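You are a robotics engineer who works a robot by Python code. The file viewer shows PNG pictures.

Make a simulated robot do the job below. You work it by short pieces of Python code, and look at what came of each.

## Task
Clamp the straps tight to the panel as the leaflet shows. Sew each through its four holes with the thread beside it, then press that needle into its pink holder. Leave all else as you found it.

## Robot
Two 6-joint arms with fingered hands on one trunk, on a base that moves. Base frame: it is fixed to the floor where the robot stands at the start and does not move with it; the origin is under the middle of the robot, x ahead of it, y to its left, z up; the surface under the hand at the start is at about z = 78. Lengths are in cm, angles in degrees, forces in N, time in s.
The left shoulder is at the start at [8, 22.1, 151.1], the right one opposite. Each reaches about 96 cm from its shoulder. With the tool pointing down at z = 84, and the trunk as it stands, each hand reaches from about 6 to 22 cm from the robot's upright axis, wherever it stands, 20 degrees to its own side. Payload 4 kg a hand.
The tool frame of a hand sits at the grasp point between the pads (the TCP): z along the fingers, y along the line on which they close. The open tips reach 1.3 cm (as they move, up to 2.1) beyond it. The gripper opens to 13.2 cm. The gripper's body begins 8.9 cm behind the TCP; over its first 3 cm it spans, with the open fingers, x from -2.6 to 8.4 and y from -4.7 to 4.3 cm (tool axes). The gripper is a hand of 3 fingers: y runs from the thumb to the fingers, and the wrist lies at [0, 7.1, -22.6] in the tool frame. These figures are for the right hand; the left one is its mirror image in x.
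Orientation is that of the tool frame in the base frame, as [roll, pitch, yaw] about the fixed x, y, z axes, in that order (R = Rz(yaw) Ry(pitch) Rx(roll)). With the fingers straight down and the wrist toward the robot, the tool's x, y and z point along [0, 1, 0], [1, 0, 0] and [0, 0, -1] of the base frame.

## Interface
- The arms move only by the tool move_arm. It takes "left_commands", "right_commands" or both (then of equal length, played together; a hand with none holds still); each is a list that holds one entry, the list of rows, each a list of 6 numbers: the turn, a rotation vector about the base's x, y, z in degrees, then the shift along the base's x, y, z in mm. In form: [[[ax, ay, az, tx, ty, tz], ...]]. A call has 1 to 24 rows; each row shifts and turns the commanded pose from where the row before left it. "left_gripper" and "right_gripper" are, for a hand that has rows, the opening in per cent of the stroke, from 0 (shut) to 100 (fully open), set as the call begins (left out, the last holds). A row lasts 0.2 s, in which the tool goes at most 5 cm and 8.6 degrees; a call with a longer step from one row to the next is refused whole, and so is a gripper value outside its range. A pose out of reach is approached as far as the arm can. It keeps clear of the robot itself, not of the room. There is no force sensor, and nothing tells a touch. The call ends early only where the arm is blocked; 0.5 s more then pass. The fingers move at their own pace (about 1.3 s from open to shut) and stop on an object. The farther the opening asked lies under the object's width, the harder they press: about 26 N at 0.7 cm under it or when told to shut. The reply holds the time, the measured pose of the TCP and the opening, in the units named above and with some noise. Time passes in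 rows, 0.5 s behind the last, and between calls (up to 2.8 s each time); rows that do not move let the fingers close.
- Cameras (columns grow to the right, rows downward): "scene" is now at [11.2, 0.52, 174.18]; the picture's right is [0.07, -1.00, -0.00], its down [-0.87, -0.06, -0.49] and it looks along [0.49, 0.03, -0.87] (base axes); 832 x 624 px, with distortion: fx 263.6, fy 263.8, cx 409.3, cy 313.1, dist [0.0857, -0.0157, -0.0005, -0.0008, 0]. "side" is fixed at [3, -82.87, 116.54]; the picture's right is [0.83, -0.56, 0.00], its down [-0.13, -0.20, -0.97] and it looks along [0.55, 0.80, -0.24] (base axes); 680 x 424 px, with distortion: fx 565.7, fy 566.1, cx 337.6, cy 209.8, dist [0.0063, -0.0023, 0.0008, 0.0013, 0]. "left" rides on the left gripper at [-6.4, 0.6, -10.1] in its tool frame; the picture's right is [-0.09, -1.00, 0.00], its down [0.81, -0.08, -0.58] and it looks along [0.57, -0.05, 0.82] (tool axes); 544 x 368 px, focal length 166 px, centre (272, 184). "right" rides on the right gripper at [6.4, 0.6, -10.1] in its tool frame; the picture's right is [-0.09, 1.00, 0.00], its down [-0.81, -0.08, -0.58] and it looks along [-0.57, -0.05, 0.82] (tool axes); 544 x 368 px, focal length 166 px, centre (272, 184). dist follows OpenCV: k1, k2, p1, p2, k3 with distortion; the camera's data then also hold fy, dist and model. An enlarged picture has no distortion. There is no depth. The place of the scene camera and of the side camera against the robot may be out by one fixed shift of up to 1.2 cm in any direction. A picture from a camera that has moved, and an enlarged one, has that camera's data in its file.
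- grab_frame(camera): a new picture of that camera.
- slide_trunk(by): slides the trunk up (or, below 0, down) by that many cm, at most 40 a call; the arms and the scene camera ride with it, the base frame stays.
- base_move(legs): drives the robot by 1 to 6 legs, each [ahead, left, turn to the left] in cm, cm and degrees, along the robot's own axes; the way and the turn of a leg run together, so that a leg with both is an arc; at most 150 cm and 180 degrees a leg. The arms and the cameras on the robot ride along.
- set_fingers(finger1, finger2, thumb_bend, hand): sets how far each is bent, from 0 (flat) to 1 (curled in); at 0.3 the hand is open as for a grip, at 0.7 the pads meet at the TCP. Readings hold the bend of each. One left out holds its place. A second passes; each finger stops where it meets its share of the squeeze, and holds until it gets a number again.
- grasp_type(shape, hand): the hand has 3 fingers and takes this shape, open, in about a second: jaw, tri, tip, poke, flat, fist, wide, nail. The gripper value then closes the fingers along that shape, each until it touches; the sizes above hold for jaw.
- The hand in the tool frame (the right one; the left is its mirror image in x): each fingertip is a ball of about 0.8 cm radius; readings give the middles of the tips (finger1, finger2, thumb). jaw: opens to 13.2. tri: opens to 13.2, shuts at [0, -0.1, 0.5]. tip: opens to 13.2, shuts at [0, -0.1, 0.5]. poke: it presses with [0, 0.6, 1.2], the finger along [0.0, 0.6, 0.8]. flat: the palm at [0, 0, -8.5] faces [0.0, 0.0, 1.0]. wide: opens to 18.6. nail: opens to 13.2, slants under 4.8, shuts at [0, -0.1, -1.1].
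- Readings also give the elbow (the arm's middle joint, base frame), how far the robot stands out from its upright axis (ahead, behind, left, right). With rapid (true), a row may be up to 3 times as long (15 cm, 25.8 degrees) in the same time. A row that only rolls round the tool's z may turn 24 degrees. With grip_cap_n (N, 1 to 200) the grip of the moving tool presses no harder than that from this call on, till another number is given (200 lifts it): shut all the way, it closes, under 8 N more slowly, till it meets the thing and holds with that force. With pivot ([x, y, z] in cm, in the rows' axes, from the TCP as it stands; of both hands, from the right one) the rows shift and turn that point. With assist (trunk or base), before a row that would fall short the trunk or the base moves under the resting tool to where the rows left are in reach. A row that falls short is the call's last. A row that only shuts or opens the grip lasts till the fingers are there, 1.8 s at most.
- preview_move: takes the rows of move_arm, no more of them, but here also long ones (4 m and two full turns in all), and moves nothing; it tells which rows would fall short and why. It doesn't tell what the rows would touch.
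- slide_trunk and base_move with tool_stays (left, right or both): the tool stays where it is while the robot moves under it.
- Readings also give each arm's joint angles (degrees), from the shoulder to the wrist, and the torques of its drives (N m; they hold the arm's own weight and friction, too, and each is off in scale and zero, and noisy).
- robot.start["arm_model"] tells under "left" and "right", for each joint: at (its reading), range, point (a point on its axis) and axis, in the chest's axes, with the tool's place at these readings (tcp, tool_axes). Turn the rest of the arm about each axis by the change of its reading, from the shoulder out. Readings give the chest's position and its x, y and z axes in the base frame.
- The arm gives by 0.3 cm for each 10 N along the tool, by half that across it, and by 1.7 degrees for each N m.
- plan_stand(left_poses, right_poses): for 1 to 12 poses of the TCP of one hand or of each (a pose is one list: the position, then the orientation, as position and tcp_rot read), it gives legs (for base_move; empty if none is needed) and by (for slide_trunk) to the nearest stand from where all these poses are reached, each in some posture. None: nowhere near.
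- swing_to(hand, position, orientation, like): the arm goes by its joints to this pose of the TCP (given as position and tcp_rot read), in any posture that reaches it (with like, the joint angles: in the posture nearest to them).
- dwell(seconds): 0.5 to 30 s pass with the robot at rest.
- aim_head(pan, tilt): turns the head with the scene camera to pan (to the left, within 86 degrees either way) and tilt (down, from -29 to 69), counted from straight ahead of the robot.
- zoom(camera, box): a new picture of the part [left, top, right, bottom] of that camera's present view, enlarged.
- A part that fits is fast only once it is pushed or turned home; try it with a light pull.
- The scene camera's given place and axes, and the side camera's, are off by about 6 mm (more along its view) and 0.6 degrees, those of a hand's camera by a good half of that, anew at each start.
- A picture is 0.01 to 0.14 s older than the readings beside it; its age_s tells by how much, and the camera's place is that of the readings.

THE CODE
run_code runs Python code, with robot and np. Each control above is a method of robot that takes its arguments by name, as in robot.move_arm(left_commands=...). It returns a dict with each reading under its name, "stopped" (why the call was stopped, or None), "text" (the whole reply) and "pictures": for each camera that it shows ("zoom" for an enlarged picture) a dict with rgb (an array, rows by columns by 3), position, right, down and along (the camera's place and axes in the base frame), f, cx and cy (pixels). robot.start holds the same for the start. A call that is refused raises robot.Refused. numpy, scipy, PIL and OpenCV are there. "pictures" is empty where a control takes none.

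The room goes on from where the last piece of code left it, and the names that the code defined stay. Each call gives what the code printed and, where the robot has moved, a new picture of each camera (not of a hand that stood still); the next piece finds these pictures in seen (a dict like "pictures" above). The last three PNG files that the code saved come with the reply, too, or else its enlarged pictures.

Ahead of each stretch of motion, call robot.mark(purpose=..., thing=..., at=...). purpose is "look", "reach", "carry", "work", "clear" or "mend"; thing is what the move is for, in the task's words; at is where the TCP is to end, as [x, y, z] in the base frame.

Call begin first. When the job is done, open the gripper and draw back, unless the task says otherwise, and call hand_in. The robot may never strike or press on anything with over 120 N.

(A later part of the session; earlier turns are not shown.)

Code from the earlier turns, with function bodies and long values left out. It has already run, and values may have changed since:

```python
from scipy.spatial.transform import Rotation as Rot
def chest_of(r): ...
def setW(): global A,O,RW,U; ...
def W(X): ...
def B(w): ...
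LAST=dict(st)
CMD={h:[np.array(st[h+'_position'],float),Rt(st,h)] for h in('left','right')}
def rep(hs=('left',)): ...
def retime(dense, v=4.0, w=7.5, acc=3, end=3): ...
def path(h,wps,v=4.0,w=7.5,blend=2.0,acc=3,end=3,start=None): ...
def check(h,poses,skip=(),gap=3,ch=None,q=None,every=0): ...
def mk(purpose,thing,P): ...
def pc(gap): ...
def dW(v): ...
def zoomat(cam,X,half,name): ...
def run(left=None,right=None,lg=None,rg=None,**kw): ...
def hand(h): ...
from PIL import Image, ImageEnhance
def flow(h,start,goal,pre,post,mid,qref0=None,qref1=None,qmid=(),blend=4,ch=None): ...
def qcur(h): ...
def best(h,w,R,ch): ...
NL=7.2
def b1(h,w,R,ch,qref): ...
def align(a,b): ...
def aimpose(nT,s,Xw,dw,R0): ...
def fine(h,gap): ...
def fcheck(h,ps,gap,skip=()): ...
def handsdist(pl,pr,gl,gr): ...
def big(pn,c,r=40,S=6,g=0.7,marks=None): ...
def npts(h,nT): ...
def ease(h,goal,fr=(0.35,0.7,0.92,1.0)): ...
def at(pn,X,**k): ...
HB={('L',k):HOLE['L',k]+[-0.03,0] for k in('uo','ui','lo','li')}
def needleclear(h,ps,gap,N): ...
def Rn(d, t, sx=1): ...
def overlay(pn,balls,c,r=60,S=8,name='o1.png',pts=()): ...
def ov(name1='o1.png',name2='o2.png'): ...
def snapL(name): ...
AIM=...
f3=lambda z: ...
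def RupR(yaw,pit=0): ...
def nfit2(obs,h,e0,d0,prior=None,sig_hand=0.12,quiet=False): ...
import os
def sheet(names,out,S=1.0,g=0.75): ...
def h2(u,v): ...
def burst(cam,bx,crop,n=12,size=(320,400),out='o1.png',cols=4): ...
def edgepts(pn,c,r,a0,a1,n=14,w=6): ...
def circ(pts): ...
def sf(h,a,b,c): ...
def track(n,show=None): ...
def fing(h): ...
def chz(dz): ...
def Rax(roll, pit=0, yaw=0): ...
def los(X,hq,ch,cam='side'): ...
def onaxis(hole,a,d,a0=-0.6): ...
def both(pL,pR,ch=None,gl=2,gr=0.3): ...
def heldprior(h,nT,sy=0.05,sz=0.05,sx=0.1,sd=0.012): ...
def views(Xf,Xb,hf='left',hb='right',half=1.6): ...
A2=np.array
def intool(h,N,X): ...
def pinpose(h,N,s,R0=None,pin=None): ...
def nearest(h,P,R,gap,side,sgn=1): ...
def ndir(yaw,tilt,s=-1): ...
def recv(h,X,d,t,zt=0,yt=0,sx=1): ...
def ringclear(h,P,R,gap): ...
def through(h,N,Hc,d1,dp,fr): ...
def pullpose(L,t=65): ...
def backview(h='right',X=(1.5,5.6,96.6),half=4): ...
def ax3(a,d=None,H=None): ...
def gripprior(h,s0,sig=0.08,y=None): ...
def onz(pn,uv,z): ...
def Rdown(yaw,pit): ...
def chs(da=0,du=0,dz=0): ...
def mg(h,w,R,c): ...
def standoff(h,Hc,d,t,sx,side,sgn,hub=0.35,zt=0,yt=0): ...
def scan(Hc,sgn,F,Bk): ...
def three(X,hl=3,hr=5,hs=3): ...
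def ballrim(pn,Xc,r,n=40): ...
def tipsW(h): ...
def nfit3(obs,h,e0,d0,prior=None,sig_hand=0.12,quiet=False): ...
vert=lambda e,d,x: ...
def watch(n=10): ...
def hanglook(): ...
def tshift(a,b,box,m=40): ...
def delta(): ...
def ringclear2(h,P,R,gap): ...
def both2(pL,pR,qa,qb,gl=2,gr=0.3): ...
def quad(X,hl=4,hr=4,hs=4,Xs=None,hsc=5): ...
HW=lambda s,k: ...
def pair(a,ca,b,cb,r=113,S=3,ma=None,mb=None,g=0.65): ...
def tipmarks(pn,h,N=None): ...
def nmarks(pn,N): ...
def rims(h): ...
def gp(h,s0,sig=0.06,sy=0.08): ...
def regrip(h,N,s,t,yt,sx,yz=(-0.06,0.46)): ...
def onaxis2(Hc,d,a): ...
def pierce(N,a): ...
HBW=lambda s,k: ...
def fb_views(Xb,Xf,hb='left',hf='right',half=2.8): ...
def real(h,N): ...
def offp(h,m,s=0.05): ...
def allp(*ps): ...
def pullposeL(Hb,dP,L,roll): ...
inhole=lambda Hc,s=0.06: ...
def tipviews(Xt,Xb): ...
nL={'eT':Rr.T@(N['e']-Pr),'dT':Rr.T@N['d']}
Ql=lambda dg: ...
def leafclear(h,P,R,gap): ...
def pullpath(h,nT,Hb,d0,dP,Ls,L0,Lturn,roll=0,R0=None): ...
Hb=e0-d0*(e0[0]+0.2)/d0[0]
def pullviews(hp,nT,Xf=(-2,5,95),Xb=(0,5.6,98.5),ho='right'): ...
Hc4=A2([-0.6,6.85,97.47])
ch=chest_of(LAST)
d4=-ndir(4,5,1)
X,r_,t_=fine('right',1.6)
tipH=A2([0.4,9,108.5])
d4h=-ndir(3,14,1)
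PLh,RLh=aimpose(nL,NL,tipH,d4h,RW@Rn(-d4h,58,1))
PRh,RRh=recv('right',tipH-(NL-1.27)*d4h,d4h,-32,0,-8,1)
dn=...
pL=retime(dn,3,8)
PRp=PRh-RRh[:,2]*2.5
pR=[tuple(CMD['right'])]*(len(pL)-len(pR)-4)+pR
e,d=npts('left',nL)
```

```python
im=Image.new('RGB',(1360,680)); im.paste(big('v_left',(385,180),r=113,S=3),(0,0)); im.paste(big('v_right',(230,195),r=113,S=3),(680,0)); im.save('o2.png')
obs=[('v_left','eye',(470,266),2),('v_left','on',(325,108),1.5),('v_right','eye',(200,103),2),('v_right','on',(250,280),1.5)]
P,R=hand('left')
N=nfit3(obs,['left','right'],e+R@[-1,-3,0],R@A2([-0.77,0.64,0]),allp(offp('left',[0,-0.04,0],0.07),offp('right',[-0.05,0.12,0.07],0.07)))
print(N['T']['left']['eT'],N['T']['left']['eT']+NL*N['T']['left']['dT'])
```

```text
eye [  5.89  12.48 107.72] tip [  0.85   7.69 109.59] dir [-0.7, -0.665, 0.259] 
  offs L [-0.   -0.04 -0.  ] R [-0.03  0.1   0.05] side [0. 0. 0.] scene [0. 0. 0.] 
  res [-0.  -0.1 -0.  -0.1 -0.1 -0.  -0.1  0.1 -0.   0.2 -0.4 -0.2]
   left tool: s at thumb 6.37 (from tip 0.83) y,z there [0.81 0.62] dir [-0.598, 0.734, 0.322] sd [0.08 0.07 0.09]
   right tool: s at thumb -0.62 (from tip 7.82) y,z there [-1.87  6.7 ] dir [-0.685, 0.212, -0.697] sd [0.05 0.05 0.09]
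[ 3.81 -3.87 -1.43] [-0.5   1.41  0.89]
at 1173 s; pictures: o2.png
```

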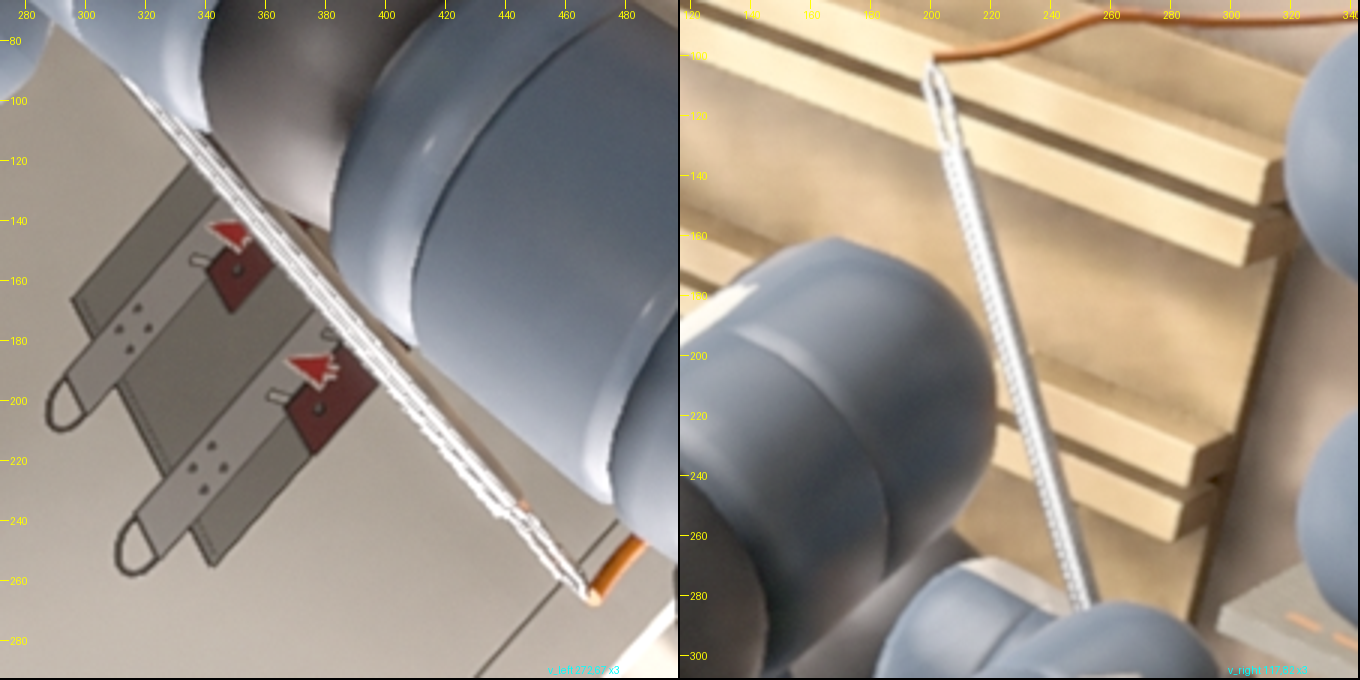

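```python
nL=dict(N['T']['left']); P0,R0=CMD['left']; Xp=P0+R0@[0.64,0,0.28]
for phi in(0,-20,20,-35,35,-50,50):
    R=R0@Rot.from_euler('z',phi,degrees=True).as_matrix(); P=Xp-R@[0.64,0,0.28]; d_=RW.T@R@nL['dT']; e_=W(P+R@nL['eT'])
    if d_[0]>-0.6: continue
    print('phi',phi,'d',d_.round(2),'eye',e_.round(1),b1('left',W(P),R,ch,qcur('left')),ringclear2('left',P,R,0)[0])
    for t in(-60,-45,-30,-15,0):
        Pr,Rr=recv('right',e_+1.4*d_,d_,t,0,-6,1); print('    t',t,'zz %.2f'%(Rr[:,2]@R[:,2]),handsdist((P,R),(Pr,Rr),-0.7,1.5),b1('right',W(Pr),Rr,ch,qcur('right')),leafclear('right',Pr,Rr,1.5)[0])
```

```text
phi 0 d [-0.7  -0.67  0.26] eye [  5.9  12.7 107.8] (11, [2, 23, 97, 18, -104, -88]) (2.22, 'fing')
    t -60 zz -0.30 (np.float64(1.2), 'thumb', 'thumb') None -9.1
    t -45 zz -0.06 (np.float64(0.9), 'thumb', 'thumb') None -5.9
    t -30 zz 0.18 (np.float64(0.6), 'thumb', 'thumb') None -2.0
    t -15 zz 0.42 (np.float64(0.3), 'thumb', 'thumb') None 2.1
    t 0 zz 0.62 (np.float64(0.1), 'thumb', 'thumb') None 6.0
phi 20 d [-0.85 -0.53 -0.  ] eye [  6.7  12.  109.2] (24, [3, 20, 100, 20, -91, -104]) (1.94, 'fing')
    t -60 zz -0.43 (np.float64(1.3), 'thumb', 'fing') None -4.9
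    t -45 zz -0.19 (np.float64(1.1), 'thumb', 'thumb') None -0.9
    t -30 zz 0.05 (np.float64(0.7), 'thumb', 'thumb') None 3.4
    t -15 zz 0.30 (np.float64(0.4), 'thumb', 'thumb') (10, [-19, 65, 25, 54, -105, 77]) 6.1
    t 0 zz 0.52 (np.float64(0.2), 'thumb', 'thumb') (8, [-23, 60, 40, 41, -107, 85]) 6.6
phi 35 d [-0.89 -0.41 -0.21] eye [  6.9  11.4 110.3] (34, [4, 17, 102, 24, -81, -116]) (1.95, 'fing')
    t -60 zz -0.48 (np.float64(1.2), 'thumb', 'fing') None -1.4
    t -45 zz -0.26 (np.float64(1.2), 'thumb', 'thumb') (9, [-11, 59, 23, 82, -106, 63]) 3.2
    t -30 zz -0.01 (np.float64(0.8), 'thumb', 'thumb') (12, [-13, 50, 49, 71, -103, 78]) 6.3
    t -15 zz 0.23 (np.float64(0.5), 'thumb', 'thumb') (12, [-17, 47, 60, 57, -103, 86]) 6.9
    t 0 zz 0.46 (np.float64(0.3), 'thumb', 'thumb') (12, [-23, 47, 66, 41, -103, 91]) 7.6
phi 50 d [-0.86 -0.28 -0.42] eye [  6.7  10.7 111.4] (41, [5, 15, 102, 30, -72, -131]) (2.19, 'fing')
    t -60 zz -0.52 (np.float64(1.2), 'thumb', 'fing') (7, [-8, 53, 26, 94, -108, 50]) 2.2
    t -45 zz -0.30 (np.float64(1.2), 'thumb', 'thumb') (15, [-10, 42, 56, 85, -100, 68]) 6.7
    t -30 zz -0.06 (np.float64(0.9), 'thumb', 'thumb') (19, [-13, 38, 71, 71, -96, 78]) 7.3
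    t -15 zz 0.19 (np.float64(0.6), 'thumb', 'thumb') (20, [-17, 37, 79, 55, -95, 86]) 8.0
    t 0 zz 0.42 (np.float64(0.3), 'thumb', 'thumb') (20, [-23, 37, 84, 38, -95, 93]) 8.3
at 1173 s; pictures: none, as the robot has not moved
```

```python
R1=R0@Rot.from_euler('z',45,degrees=True).as_matrix(); P1=Xp-R1@[0.64,0,0.28]; d_=RW.T@R1@nL['dT']; e_=W(P1+R1@nL['eT'])
pL=[(Xp-r@[0.64,0,0.28],r) for _,r in path('left',[(P1,R1)],w=5,acc=3,end=3)]
Pr,Rr=recv('right',e_+1.35*d_,d_,-33,0,-6,1); Pp_=Pr-Rr[:,2]*2.3
pR=path('right',[(Pp_,Rr)],v=1.0,w=4); check('right',pR,gap=1.5); both2(pL,pR,qcur('left'),qcur('right'),-0.7,1.5)
X,r_,t_=fine('right',1.5); print([round(float((np.linalg.norm((pR[min(i,len(pR)-1)][0]+X@pR[min(i,len(pR)-1)][1].T)[:,None]-np.array([p+r@(nL['eT']+s*nL['dT']) for s in(0,1,2,3,4)])[None],axis=2)-r_[:,None]).min()),1) for i,(p,r) in enumerate(pL)])
mk('mend','left needle',Pr); run(left=pL,right=pR); fing('left')
e,d=npts('left',nL)
def handviews(X,half=3.0,N=None,ho=None):
    zoomat('left',X,half,'v_left'); zoomat('right',X,half,'v_right'); os.remove('v_left.png'); os.remove('v_right.png')
    ma=mb=None
    if N is not None: ma=nmarks('v_left',N)+(tipmarks('v_left',ho,N) if ho=='right' else []); mb=nmarks('v_right',N)+(tipmarks('v_right',ho,N) if ho=='left' else [])
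    pair('v_left',(272,184),'v_right',(272,184),ma=ma,mb=mb)
handviews(e+1.8*d,3.2,{'e':e+N['off']['left'],'d':d,'off':N['off']},'right')
```

```text
right 7 rows; ikerr 0.0 joint margin (np.float64(13.8), 6, array([ -11.,   42.,   65.,   75., -101.,   80.])) max step 3 end q [ -11.   42.   65.   75. -101.   80.] 
   clear [(6.1, 'sL', 'tip', 0), (8.3, 'leaflet', 'tip', 5), (9.0, 'sR', 'finger', 0)]
arms (np.float64(1.3), 'finger', 'tip') [1.3, 1.4, 1.5, 1.6, 1.8, 1.9, 1.9, 1.9, 2.0, 2.0, 2.1] 
 hands [1.3, 1.4, 1.4, 1.5, 1.6, 1.8, 1.9, 1.9, 2.0, 2.0, 2.0]
[3.6, 3.5, 3.3, 3.1, 2.9, 2.7, 2.5, 2.4, 2.2, 2.0, 1.9]
left t 1176.2 [[-1.2, 0.36, 0.38], [1.19, 0.41, 0.49], [0.02, -0.49, 0.34]] D 0.88
at 1176 s; pictures: scene, right, left, side, o2.png
```

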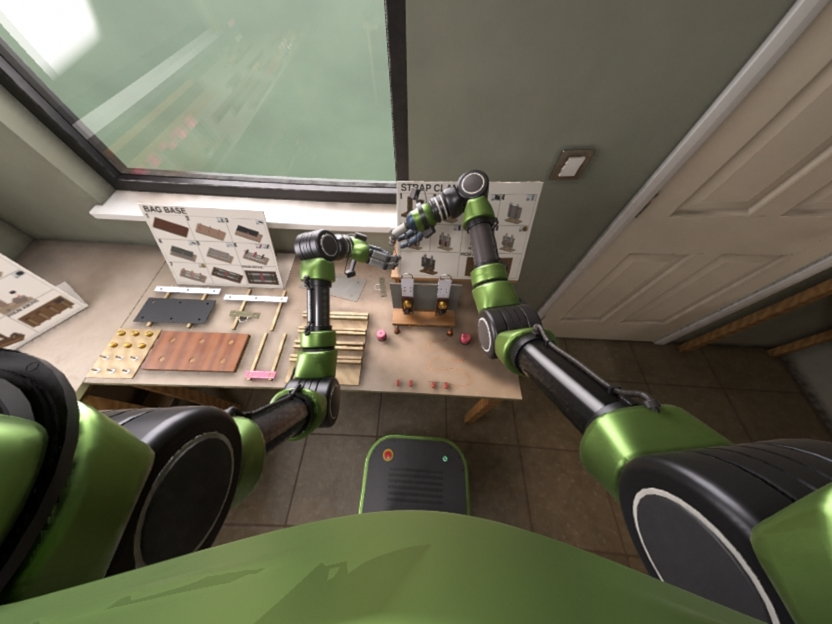

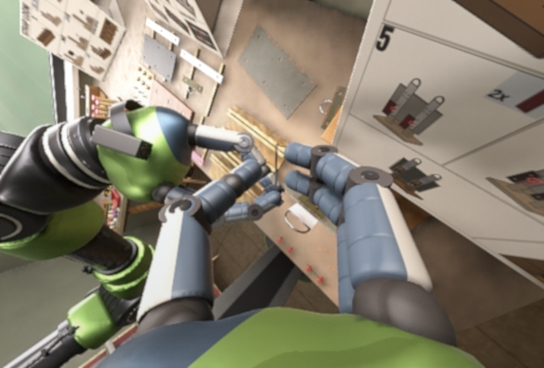

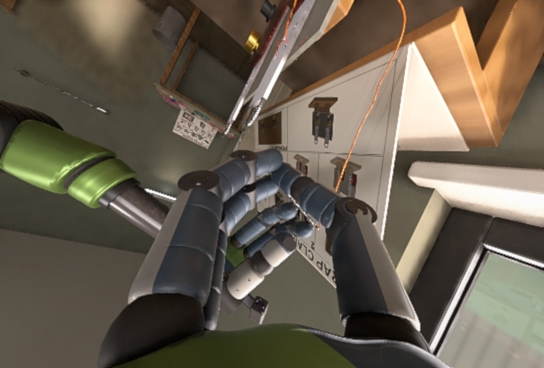

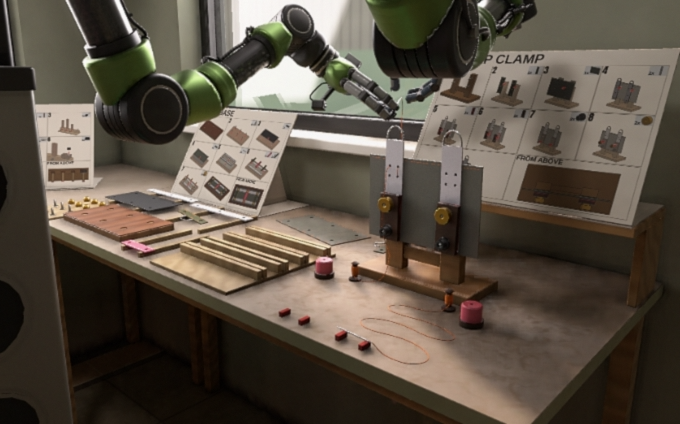

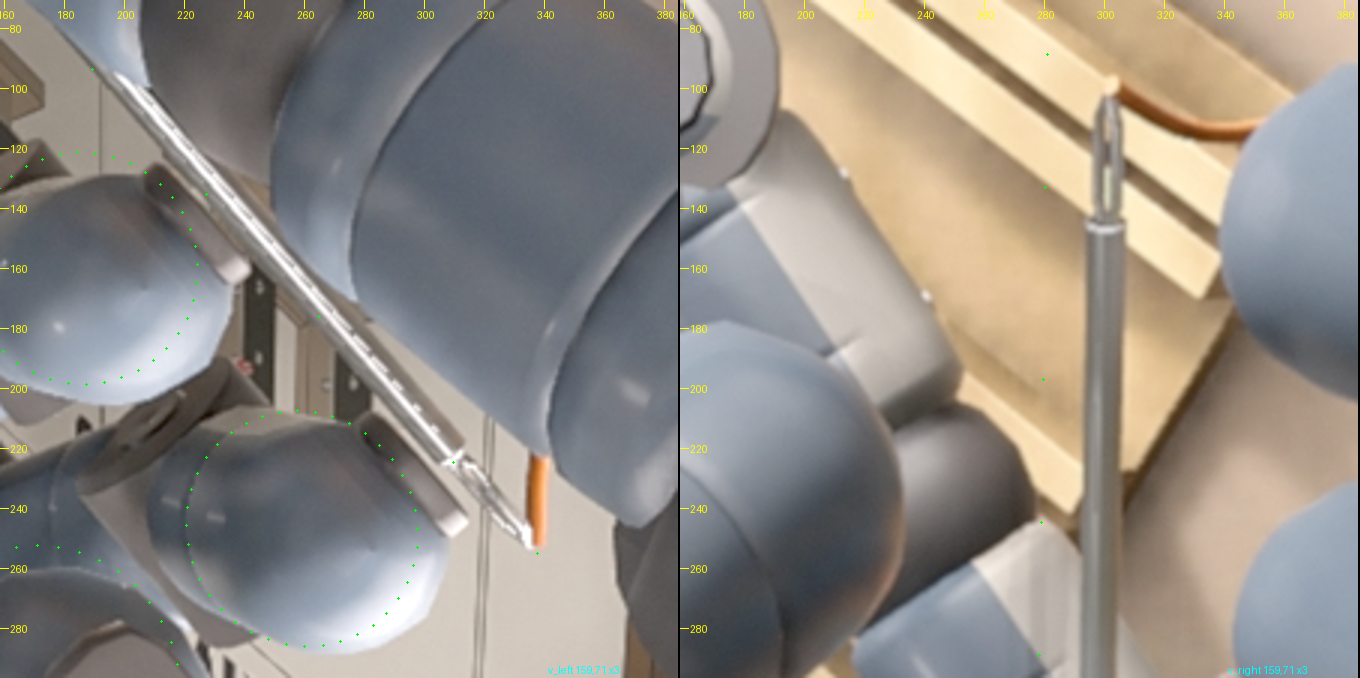

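```python
fc,fb,th=rims('right')
obs=[('v_left','eye',(336,251),2.5),('v_left','sh',(309,222),2),('v_left','on',(215,118),1.5),('v_right','eye',(302.5,96),2.5),('v_right','sh',(300,146),2),('v_right','on',(297.5,285),1.2)]
obs+=[('v_left',fb,p,2) for p in((233,178),(220,196),(197,205))]+[('v_left',fc,p,2) for p in((307,255),(299,277),(280,287),(262,288))]
N=nfit3(obs,['left','right'],e,d,allp(offp('left',[0,-0.04,0],0.1),offp('right',[-0.05,0.12,0.07],0.1))); print(N['T']['left']['eT'],N['T']['left']['eT']+NL*N['T']['left']['dT'])
Pg,Rg=regrip('right',N,1.33,-33,-6,1); pR=path('right',[(Pg,Rg)],v=0.8,acc=2,end=3); print(needleclear('right',pR,1.5,N),handsdist(real('left',N),(Pg-(CMD['right'][0]-real('right',N)[0]),Rg),-0.7,1.5))
```

```text
eye [  7.07  10.44 111.1 ] tip [  0.78   8.1  108.5 ] dir [-0.874, -0.326, -0.361] 
  offs L [-0.11 -0.09 -0.  ] R [0.08 0.13 0.04] side [0. 0. 0.] scene [0. 0. 0.] 
  res [-0.1  0.1 -0.1 -0.3  0.1 -0.4  1.2  0.3 -1.2 -0.   0.5  0.5  1.  -0.2 -0.  -0.9 -0.5 -1.1 -0.5 -0.   1.3  0.1 -0.3]
   left tool: s at thumb 6.83 (from tip 0.37) y,z there [1.   1.13] dir [-0.599, 0.731, 0.327] sd [0.09 0.06 0.08]
   right tool: s at thumb 1.31 (from tip 5.89) y,z there [0.19 2.36] dir [-0.995, -0.095, 0.008] sd [0.03 0.02 0.04]
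[ 4.09 -3.99 -1.11] [-0.22  1.27  1.25]
[(0.98, 'fing'), (0.58, 'fing'), (0.48, 'fing'), (0.5, 'fing')] (np.float64(1.2), 'thumb', 'thumb')
at 1176 s; pictures: none, as the robot has not moved
```

```python
run(right=pR); fing('left'); rep(('right',))
handviews(N['e']+1.8*N['d'],3.0,N,'right')
```

```text
left t 1177.6 [[-1.2, 0.36, 0.38], [1.19, 0.41, 0.49], [0.02, -0.49, 0.34]] D 0.88
right t 1177.6 W [  5.82   9.75 111.03] meas-cmd [ 0.09  0.06 -0.01] [ 0.1  0.1 -0.3] gap 1.45 q [ -12.   42.   63.   75. -100.   77.]
at 1178 s; pictures: scene, right, side, o2.png
```

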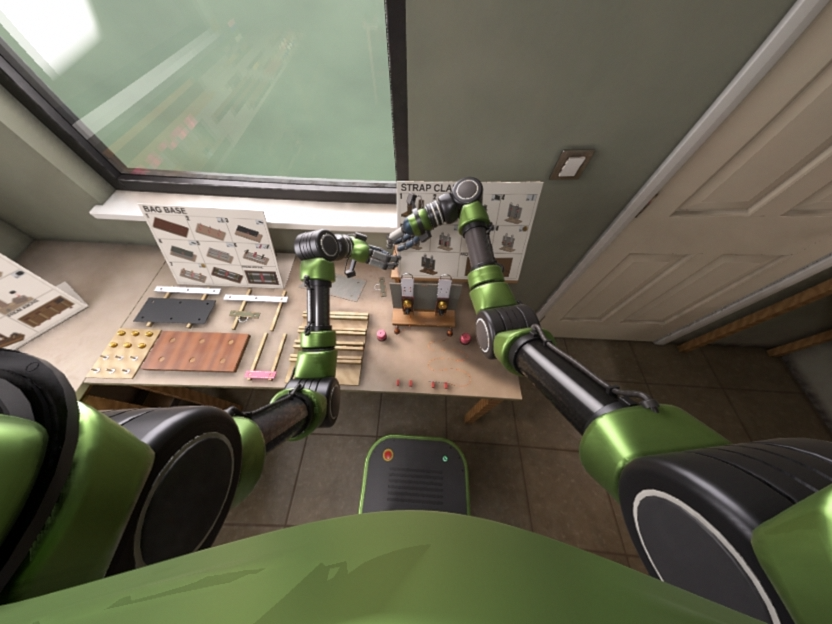

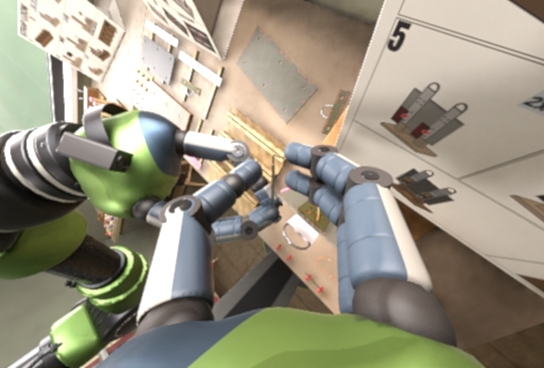

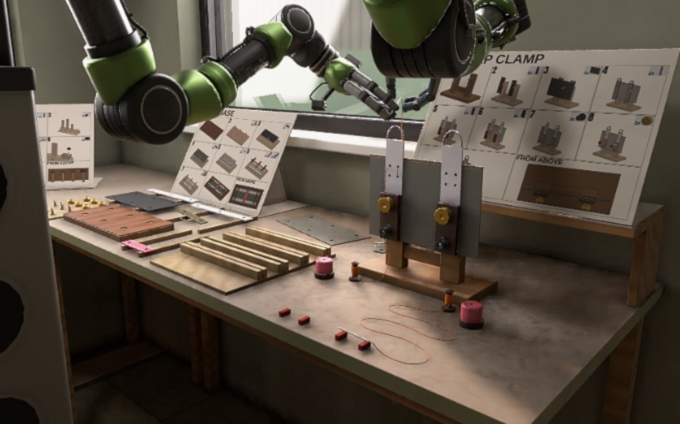

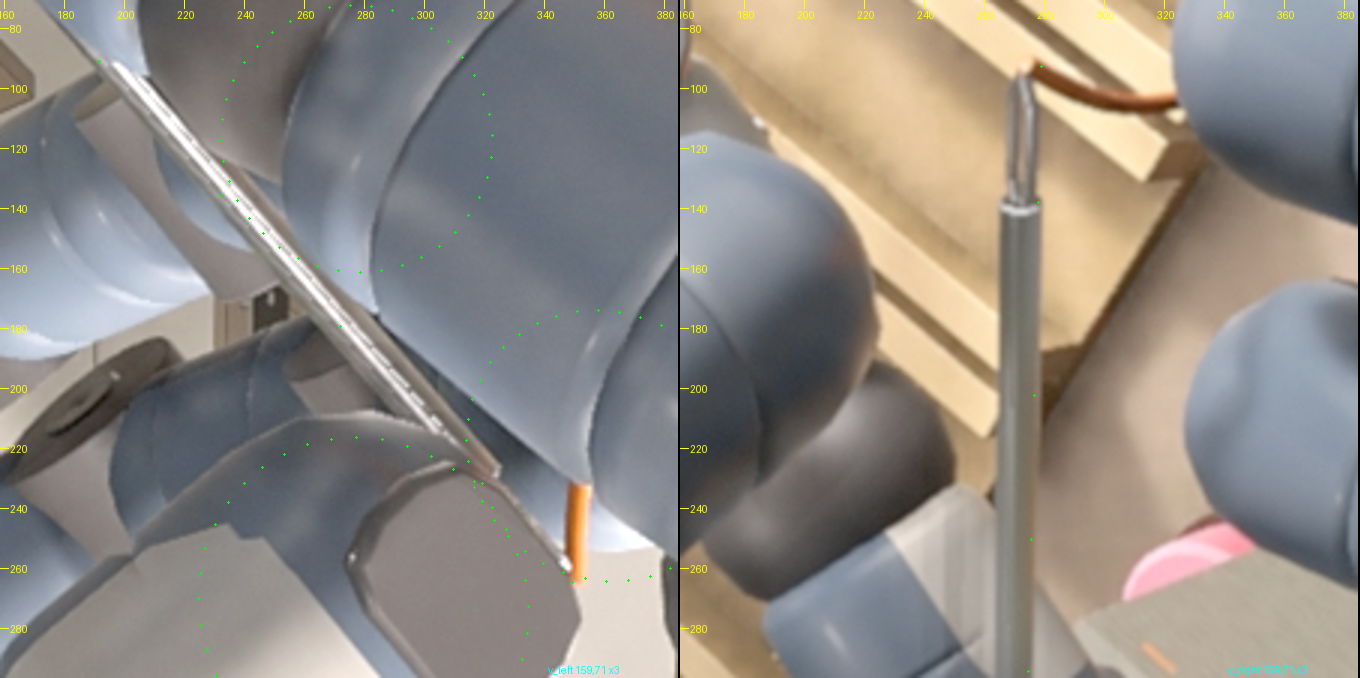

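```python
zoomat('side',N['e']+1.5*N['d'],2,'v_side'); zoomat('scene',N['e']+1.5*N['d'],2,'v_scene'); os.remove('v_side.png'); os.remove('v_scene.png')
def mks(pn,h,N):
    T=tipsW(h); return [ballrim(pn,T[i]+N['off'][h],0.8 if i<2 else 0.89) for i in range(3)]+[np.array([N['e']+s*N['d'] for s in(0,0.78,1.33,2,3,4,5)])]
im=Image.new('RGB',(1360,680)); im.paste(at('v_side',N['e']+1.5*N['d'],r=68,S=5,marks=mks('v_side','right',N)),(0,0)); im.paste(at('v_scene',N['e']+1.5*N['d'],r=68,S=5,marks=mks('v_scene','right',N)),(680,0)); im.save('o2.png')
```

```text
at 1178 s; pictures: o2.png
```

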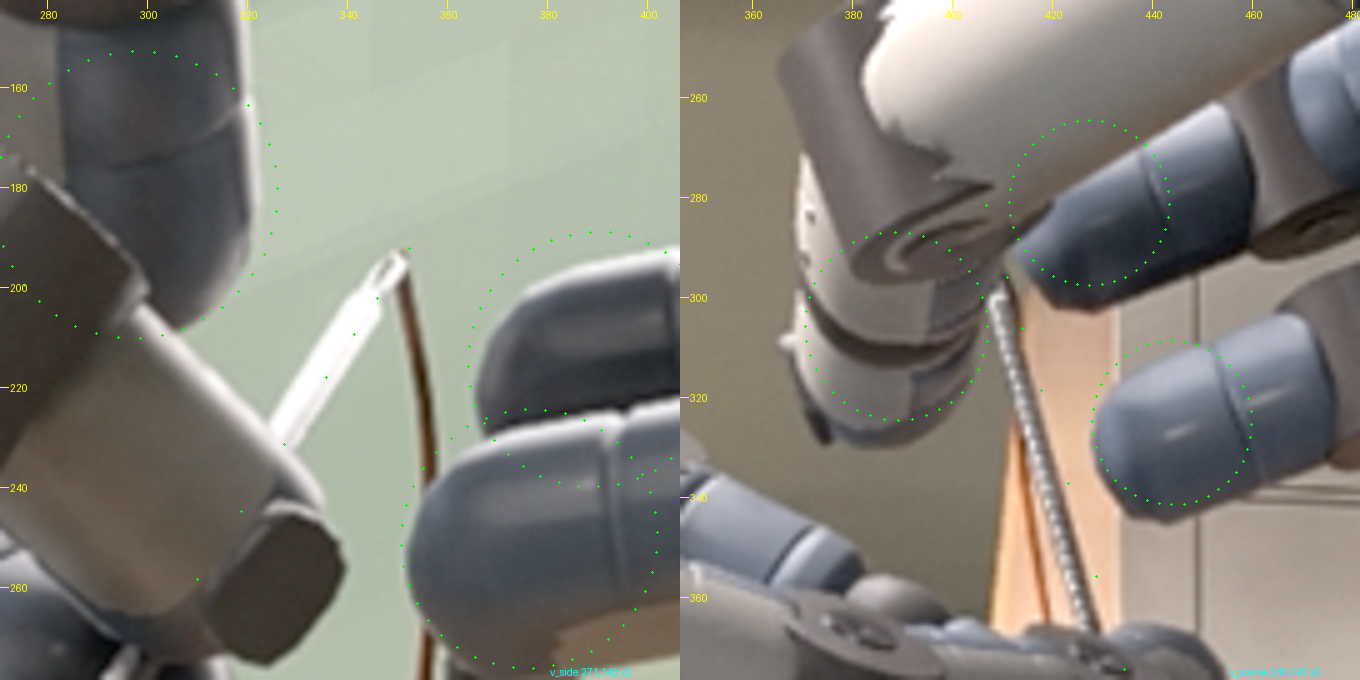

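```python
fc,fb,th=rims('right')
obs=[('v_left','eye',(349,262),2.5),('v_left','on',(300,204),1.5),('v_left','on',(215,113),1.5),('v_right','eye',(273,94),2.5),('v_right','sh',(271.5,139.5),2),('v_right','on',(269.5,285),1.2),('v_side','eye',(351.5,193.5),1),('v_side','on',(326.5,229),0.7),('v_scene','on',(409.3,301),0.6),('v_scene','on',(427,364),0.6)]
obs+=[('v_left',th,p,3) for p in((260,211),(280,207.5))]+[('v_side',fc,p,0.8) for p in((365.3,222),(368,210),(376,200))]+[('v_side',fb,p,0.8) for p in((352,254),(355,241),(363,231),(356,268))]+[('v_scene',fb,p,0.7) for p in((428,328),(431,339),(441,345))]+[('v_scene',fc,p,0.7) for p in((417,300),(427,303))]
N=nfit3(obs,['left','right'],N['e'],N['d'],sig_hand=0.2)
```

```text
eye [  7.02  10.45 111.04] tip [  0.7    8.19 108.43] dir [-0.877, -0.314, -0.363] 
  offs L [-0.17 -0.08 -0.01] R [ 0.09  0.1  -0.07] side [-0.  0. -0.] scene [ 0.11 -0.06  0.15] 
  res [ 0.7  0.3  1.  -0.5 -0.   0.2  0.1  0.1 -1.2 -0.4  0.3  1.5 -0.   0.2 -0.5 -0.7  0.5 -1.5 -2.7  0.   0.5  1.5  0.2 -0.3 -0.6 -1.4  1.4  0.7]
   left tool: s at thumb 6.71 (from tip 0.49) y,z there [0.86 1.03] dir [-0.607, 0.728, 0.318] sd [0.15 0.07 0.13]
   right tool: s at thumb 1.22 (from tip 5.98) y,z there [-0.08  0.46] dir [-0.994, -0.109, 0.001] sd [0.02 0.01 0.03]
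at 1178 s; pictures: none, as the robot has not moved
```

```python
run(right=[tuple(CMD['right'])],rg=0,grip_cap_n=5); fing('right'); fing('left'); nR=dict(N['T']['right'])
handviews(N['e']+2.2*N['d'],3.4,N,'right')
```

```text
right t 1178.7 [[1.21, 0.76, 0.48], [-1.18, 0.62, 0.47], [-0.04, -0.96, 0.42]] D 1.65
left t 1178.7 [[-1.2, 0.36, 0.38], [1.19, 0.41, 0.49], [0.02, -0.49, 0.34]] D 0.88
at 1179 s; pictures: scene, right, side, o2.png
```

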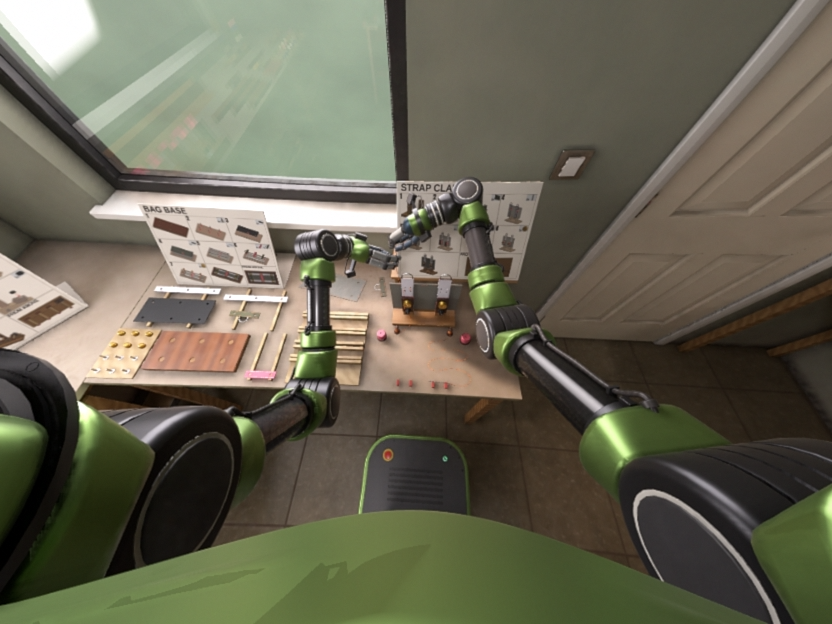

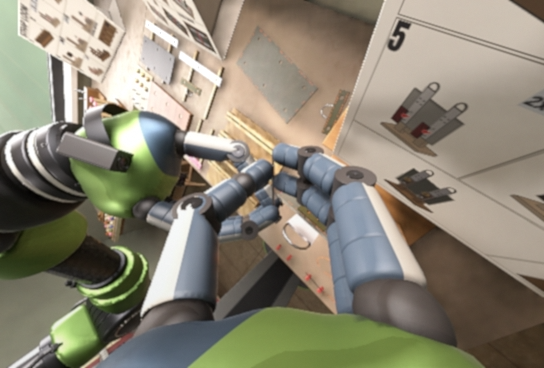

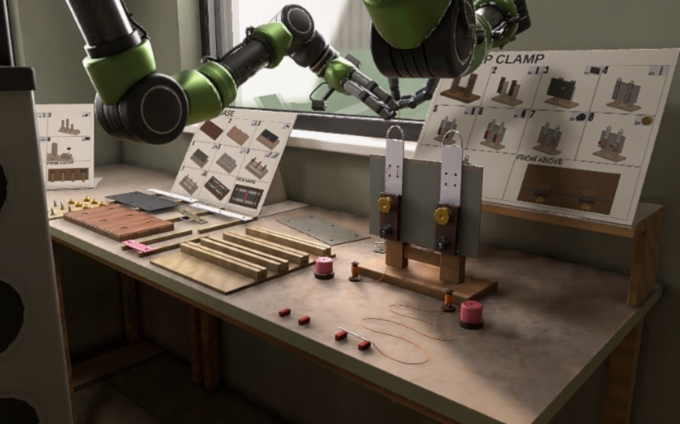

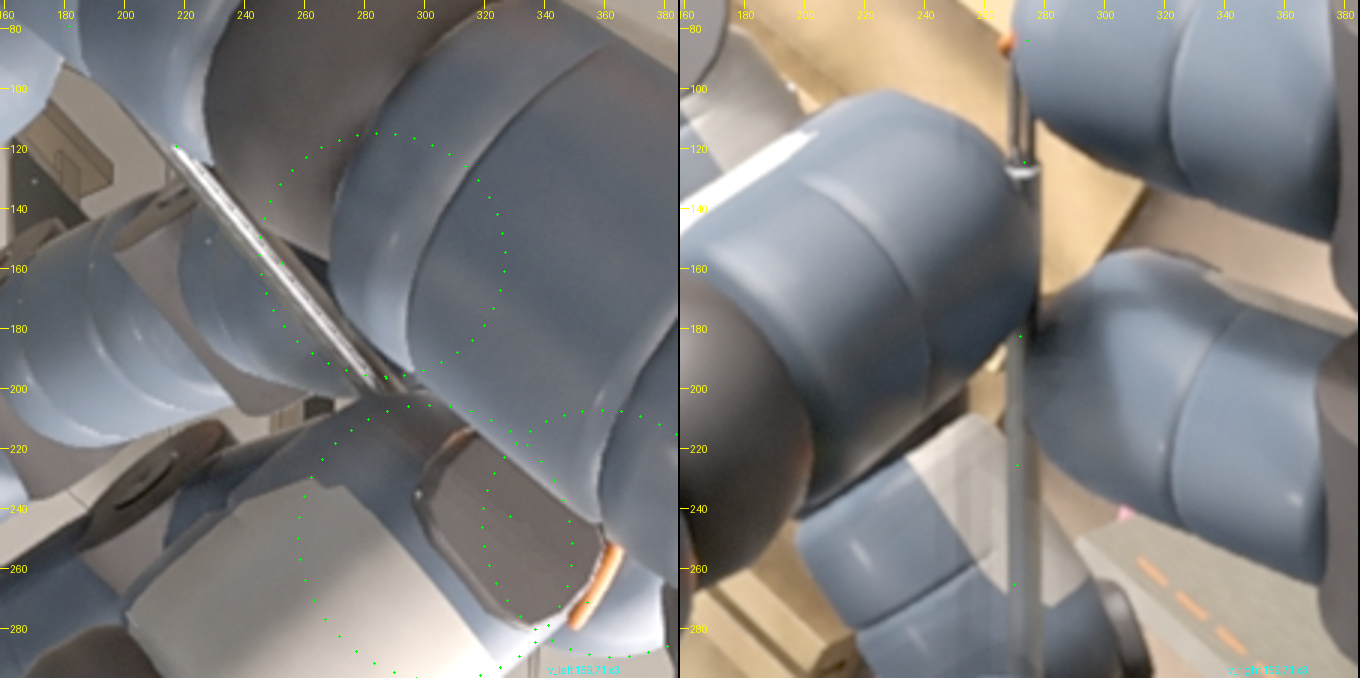

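```python
P,R=CMD['left']; PLf,RLf=recv('left',Hc4+2.9*d4,d4,60,0,4,1)
mk('clear','left needle',PLf)
run(left=[(P,R)]*3+ease('left',(P-R[:,2]*2.8,R),(0.3,0.7,1.0)),lg=pc(2.4)); fing('right')
e,d=npts('right',nR); quad(e+4.5*d,3.6,3.6,4,hsc=6)
```

```text
right t 1182.2 [[1.29, 0.72, 0.62], [-1.23, 0.66, 0.47], [-0.1, -0.84, 0.39]] D 1.53
at 1182 s; pictures: scene, left, side, o1.png
```

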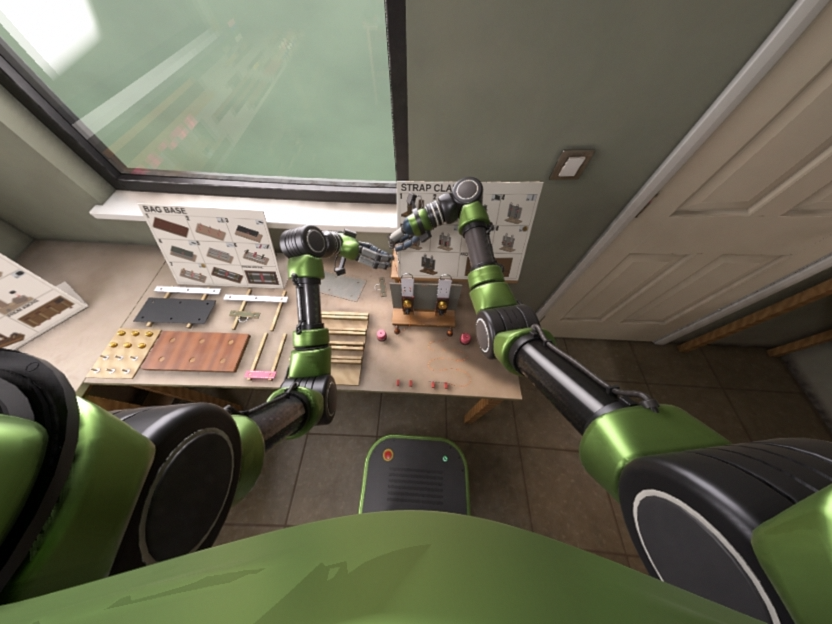

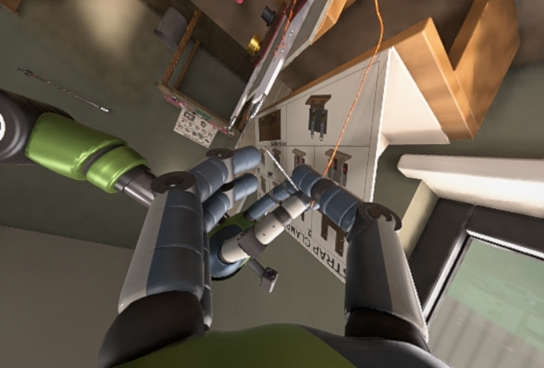

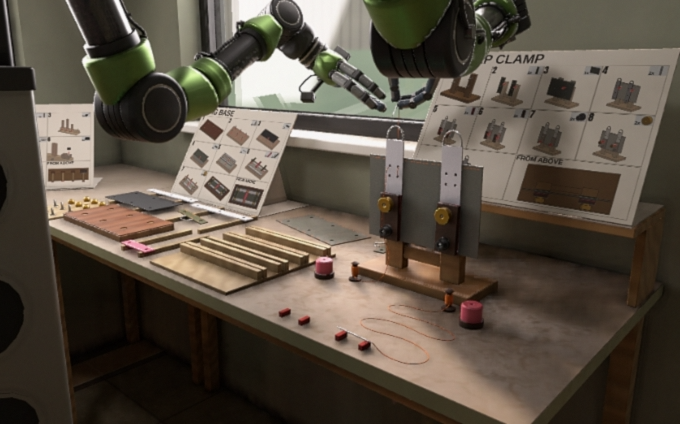

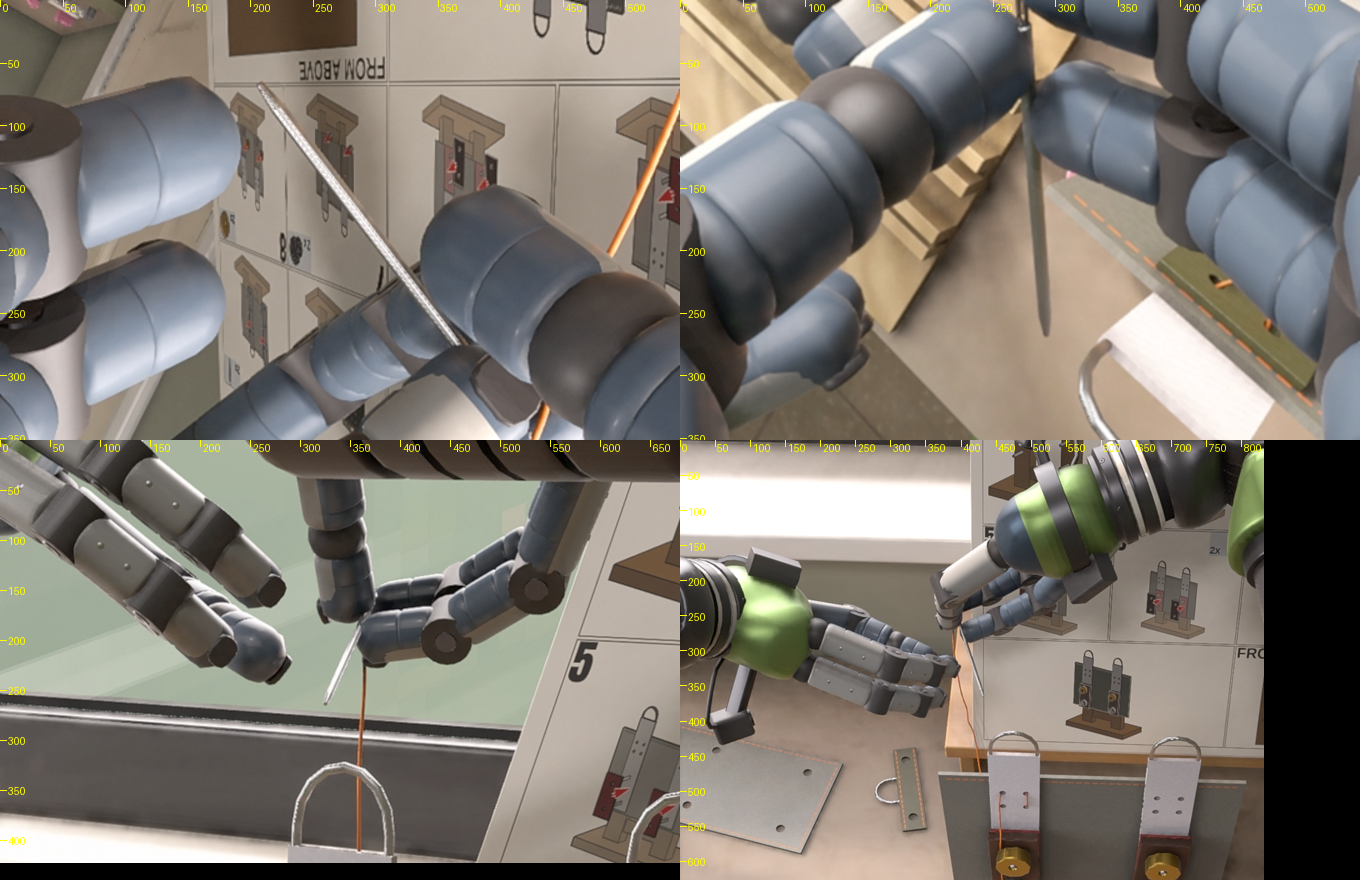

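```python
import inspect, linecache
ks=sorted([int(k[4:]) for k in linecache.cache if k.startswith('code') and k[4:].isdigit()])
e,d=npts('right',nR)
obs=[('v_left','tip',(208,67),2),('v_left','on',(360,268),2),('v_right','tip',(293,268),2),('v_right','on',(282,140),2),('v_right','sh',(274,22),4),('v_side','tip',(325,264),1.5),('v_scene','tip',(431,363),1.5)]
N=nfit3(obs,['left','right'],e,d,gp('right',1.22,0.04,0.06))
quad(e+4.5*d,3.6,3.6,4,hsc=6)
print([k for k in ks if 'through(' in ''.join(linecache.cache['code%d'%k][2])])
```

```text
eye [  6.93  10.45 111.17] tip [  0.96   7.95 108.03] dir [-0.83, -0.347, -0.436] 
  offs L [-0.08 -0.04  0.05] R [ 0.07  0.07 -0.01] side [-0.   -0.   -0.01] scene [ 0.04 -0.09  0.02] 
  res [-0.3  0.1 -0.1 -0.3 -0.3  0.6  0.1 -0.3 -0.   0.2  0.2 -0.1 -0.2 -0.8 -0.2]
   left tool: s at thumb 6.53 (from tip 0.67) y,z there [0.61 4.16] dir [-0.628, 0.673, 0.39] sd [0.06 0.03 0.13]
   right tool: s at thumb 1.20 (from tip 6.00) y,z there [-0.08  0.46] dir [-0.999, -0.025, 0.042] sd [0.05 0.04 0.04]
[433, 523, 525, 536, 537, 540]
at 1182 s; pictures: o1.png
```

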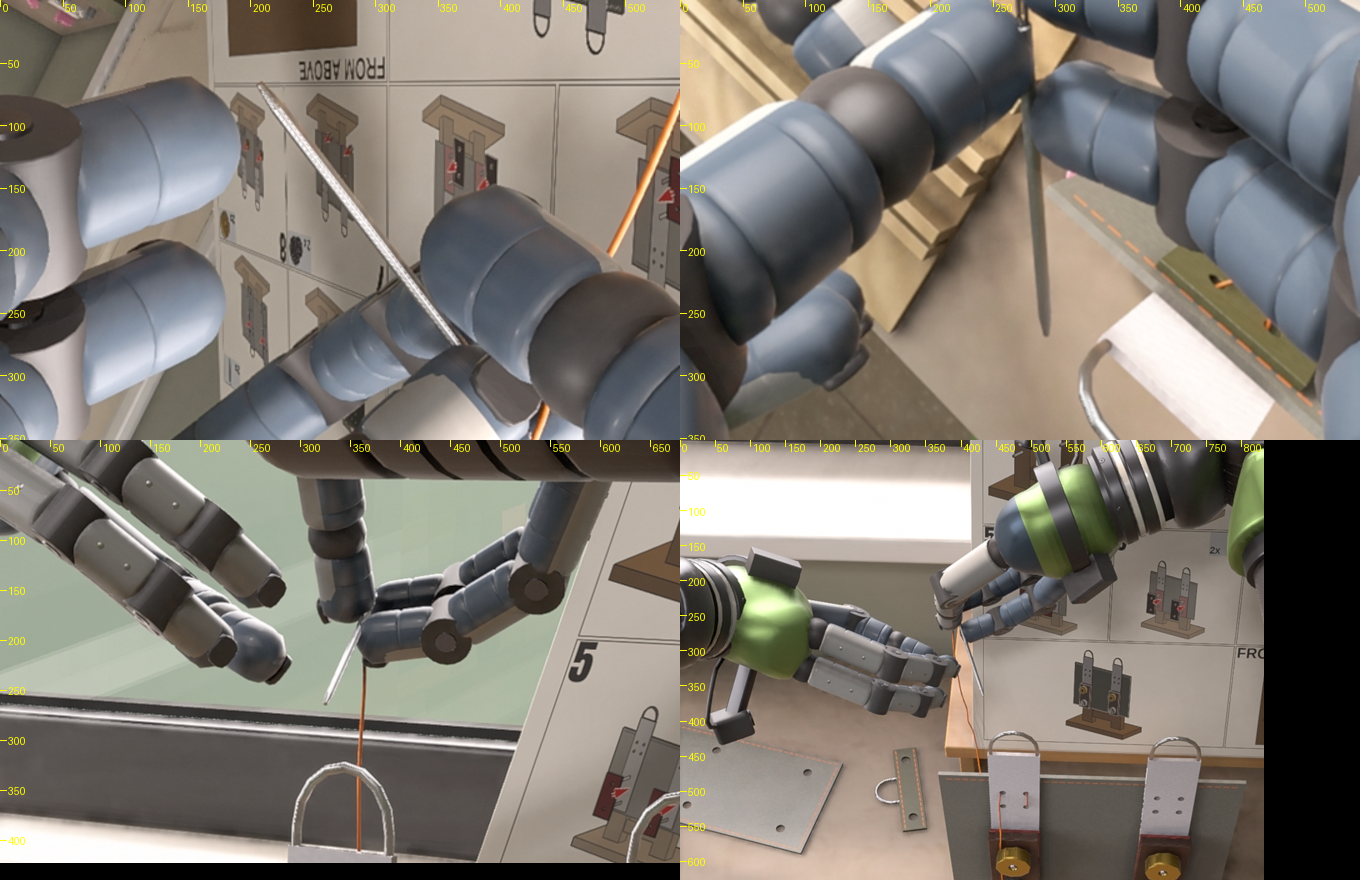

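```python
nR=dict(N['T']['right']); ch=chest_of(LAST); print(Hc4,d4,HB[('L','lo')],AIM)
ytR=np.degrees(np.arctan2(nR['dT'][1],-nR['dT'][0])); print('yt',ytR, nR)
for yaw,tilt in((2,3),(4,5),(4,7),(6,5),(0,5),(-3,5)):
    d=-ndir(yaw,tilt,1); out=[]
    for t in(-22,-30,-38):
        R=align((RW@Rn(-d,t,1))@nR['dT'],dW(d))@RW@Rn(-d,t,1)
        # standoff with the real needle attitude
        for L in np.arange(3.2,1.9,-0.02):
            P=B(Hc4-L*d)-R@(nR['eT']+1.2*nR['dT'])
            if nearest('right',P,R,-0.1,1)[0]<0: break
        out.append((t,round(L,2),nearest('right',P,R,-0.1,1)[1],ringclear2('right',P,R,0)[1][0],ringclear2('right',P,R,0)[0][0]))
    print(yaw,tilt,out,'L',[(yt,standoff('left',Hc4,d,60,1,-1,1,yt=yt)[0]) for yt in(2,4,6)])
```

```text
[-0.6   6.85 97.47] [-0.99 -0.07 -0.09] [ 6.73 97.47] {('L', 'li'): array([ 5.05, 97.43]), ('L', 'ui'): array([ 5.03, 99.23]), ('L', 'lo'): array([ 6.85, 97.47]), ('L', 'uo'): array([ 6.82, 99.27])}
yt -1.4481789276611603 {'eT': array([ 1.2 , -0.05,  0.41]), 'dT': array([-1.  , -0.03,  0.04])}
2 3 [(-22, np.float64(2.52), 'hub', 3.0, 0.75), (-30, np.float64(2.5), 'hub', 1.7, 1.07), (-38, np.float64(2.48), 'hub', 0.4, 1.2)] L [(2, np.float64(2.51)), (4, np.float64(2.42)), (6, np.float64(2.34))]
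4 5 [(-22, np.float64(2.46), 'hub', 2.99, 0.52), (-30, np.float64(2.42), 'hub', 1.68, 0.87), (-38, np.float64(2.4), 'hub', 0.37, 0.89)] L [(2, np.float64(2.43)), (4, np.float64(2.35)), (6, np.float64(2.27))]
4 7 [(-22, np.float64(2.48), 'hub', 2.84, 0.32), (-30, np.float64(2.44), 'hub', 1.49, 0.69), (-38, np.float64(2.4), 'hub', 0.11, 0.69)] L [(2, np.float64(2.35)), (4, np.float64(2.28)), (6, np.float64(2.24))]
6 5 [(-22, np.float64(2.38), 'hub', 3.12, 0.5), (-30, np.float64(2.34), 'hub', 1.87, 0.79), (-38, np.float64(2.32), 'hub', 0.62, 0.78)] L [(2, np.float64(2.44)), (4, np.float64(2.36)), (6, np.float64(2.29))]
0 5 [(-22, np.float64(2.64), 'hub', 2.74, 0.56), (-30, np.float64(2.6), 'hub', 1.35, 0.88), (-38, np.float64(2.58), 'hub', -0.07, 1.1)] L [(2, np.float64(2.41)), (4, np.float64(2.33)), (6, np.float64(2.25))]
-3 5 [(-22, np.float64(2.78), 'hub', 2.56, 0.6), (-30, np.float64(2.76), 'hub', 1.16, 0.91), (-38, np.float64(2.72), 'hub', -0.37, 1.12)] L [(2, np.float64(2.42)), (4, np.float64(2.34)), (6, np.float64(2.26))]
at 1182 s; pictures: none, as the robot has not moved
```

```python
dE=-ndir(2.5,3,1); d4=-ndir(5.5,5.5,1)
dcR=CMD['right'][0]-real('right',N)[0]; dRR=CMD['right'][1]@hand('right')[1].T; print(RW.T@dcR)
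P1,R1=aimpose(nR,NL,onaxis2(Hc4,dE,0.5),dE,RW@Rn(-dE,-30,1)); print(W(P1),leafclear('right',P1,R1,0),b1('right',W(P1),R1,ch,qcur('right')))
P0,R0=CMD['right']; 
mid=aimpose(nR,NL,[1.0,7.0,101.5],-ndir(5,8,1),RW@Rn(ndir(5,8,1),-30,1))
pR=path('right',[(mid[0]+dcR,dRR@mid[1]),(P1+dcR,dRR@R1)],v=1.6,w=4,blend=3,acc=3,end=4)
check('right',pR,gap=0); print([leafclear('right',p,r,0)[0] for p,r in pR]); print([ringclear2('right',p,r,0) for p,r in pR][::2]); print([W(p+r@(nR['eT']+NL*nR['dT'])).round(1).tolist() for p,r in pR])
PLf,RLf=recv('left',Hc4+2.3*d4,d4,60,0,5,1); PLp=PLf+dW(d4)*1.2-RLf[:,2]*2.0
dL=flow('left',tuple(CMD['left']),(PLp,RLf),dW([-1.5,1.0,0]),dW([-0.5,1.5,0.8]),[B([-4.5,13.5,106])],qref1=[0,14,90,19,-94,-87],blend=4)
pL=retime(dL,2.6,7); check('left',pL,gap=2.4); fcheck('left',pL,2.4); print(len(pL),len(pR)); both2(pL,[tuple(CMD['right'])]*2+pR,qcur('left'),qcur('right'),2.4,0)
```

```text
[-0.2  -0.01  0.07]
[ 6.5   6.86 98.2 ] (0.6, 'hub') (32, [-10, 42, 43, 70, -83, 86])
right 12 rows; ikerr 0.0 joint margin (np.float64(15.9), 0, array([-12.,  42.,  62.,  74., -99.,  77.])) max step 3 end q [-10.  42.  44.  70. -83.  86.] 
   clear [(-0.1, 'leaflet', 'cam', 11), (3.5, 'postL', 'tip', 11), (3.6, 'shelf', 'tip', 11), (4.6, 'sR', 'box', 9)]
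[7.1, 6.6, 5.9, 5.2, 4.5, 3.8, 3.1, 2.4, 1.7, 1.3, 1.0, 0.8]
[[(6.07, 'fing'), (10.96, 'hub')], [(5.46, 'fing'), (9.69, 'hub')], [(5.4, 'fing'), (8.52, 'fing')], [(5.41, 'hub'), (7.27, 'box')], [(4.4, 'box'), (5.82, 'box')], [(3.58, 'box'), (5.03, 'box')]]
[[0.7, 7.9, 107.8], [0.7, 7.7, 107.1], [0.7, 7.6, 106.2], [0.7, 7.4, 105.2], [0.7, 7.3, 104.2], [0.7, 7.2, 103.2], [0.7, 7.1, 102.1], [0.7, 7.0, 100.9], [0.5, 6.9, 99.6], [0.4, 6.9, 98.6], [0.3, 6.9, 97.9], [0.3, 6.9, 97.6]]
left 11 rows; ikerr 0.0 joint margin (np.float64(17.9), 8, array([  5.,  11.,  97.,  21., -97., -90.])) max step 6 end q [  2.  11.  95.  20. -96. -87.] 
   clear [(1.4, 'sL', 'tip', 10), (1.7, 'pan', 'tip', 10), (2.0, 'gL', 'tip', 10)]
  fine left [(1.4, 'sL', 'fing', 10), (1.7, 'pan', 'fing', 10), (2.0, 'gL', 'fing', 10), (2.3, 'redL', 'thumb', 10), (2.9, 'nutL', 'thumb', 10)]
11 12
arms (np.float64(2.4), 'tip', 'tip') [2.4, 3.9, 5.6, 6.8, 7.7, 8.4, 8.7, 8.6, 8.2, 7.6, 7.2, 7.2, 7.3, 7.3] 
 hands [2.3, 3.8, 5.5, 7.0, 7.9, 8.5, 8.7, 8.6, 8.2, 7.6, 7.2, 7.2, 7.3, 7.3]
at 1182 s; pictures: none, as the robot has not moved
```

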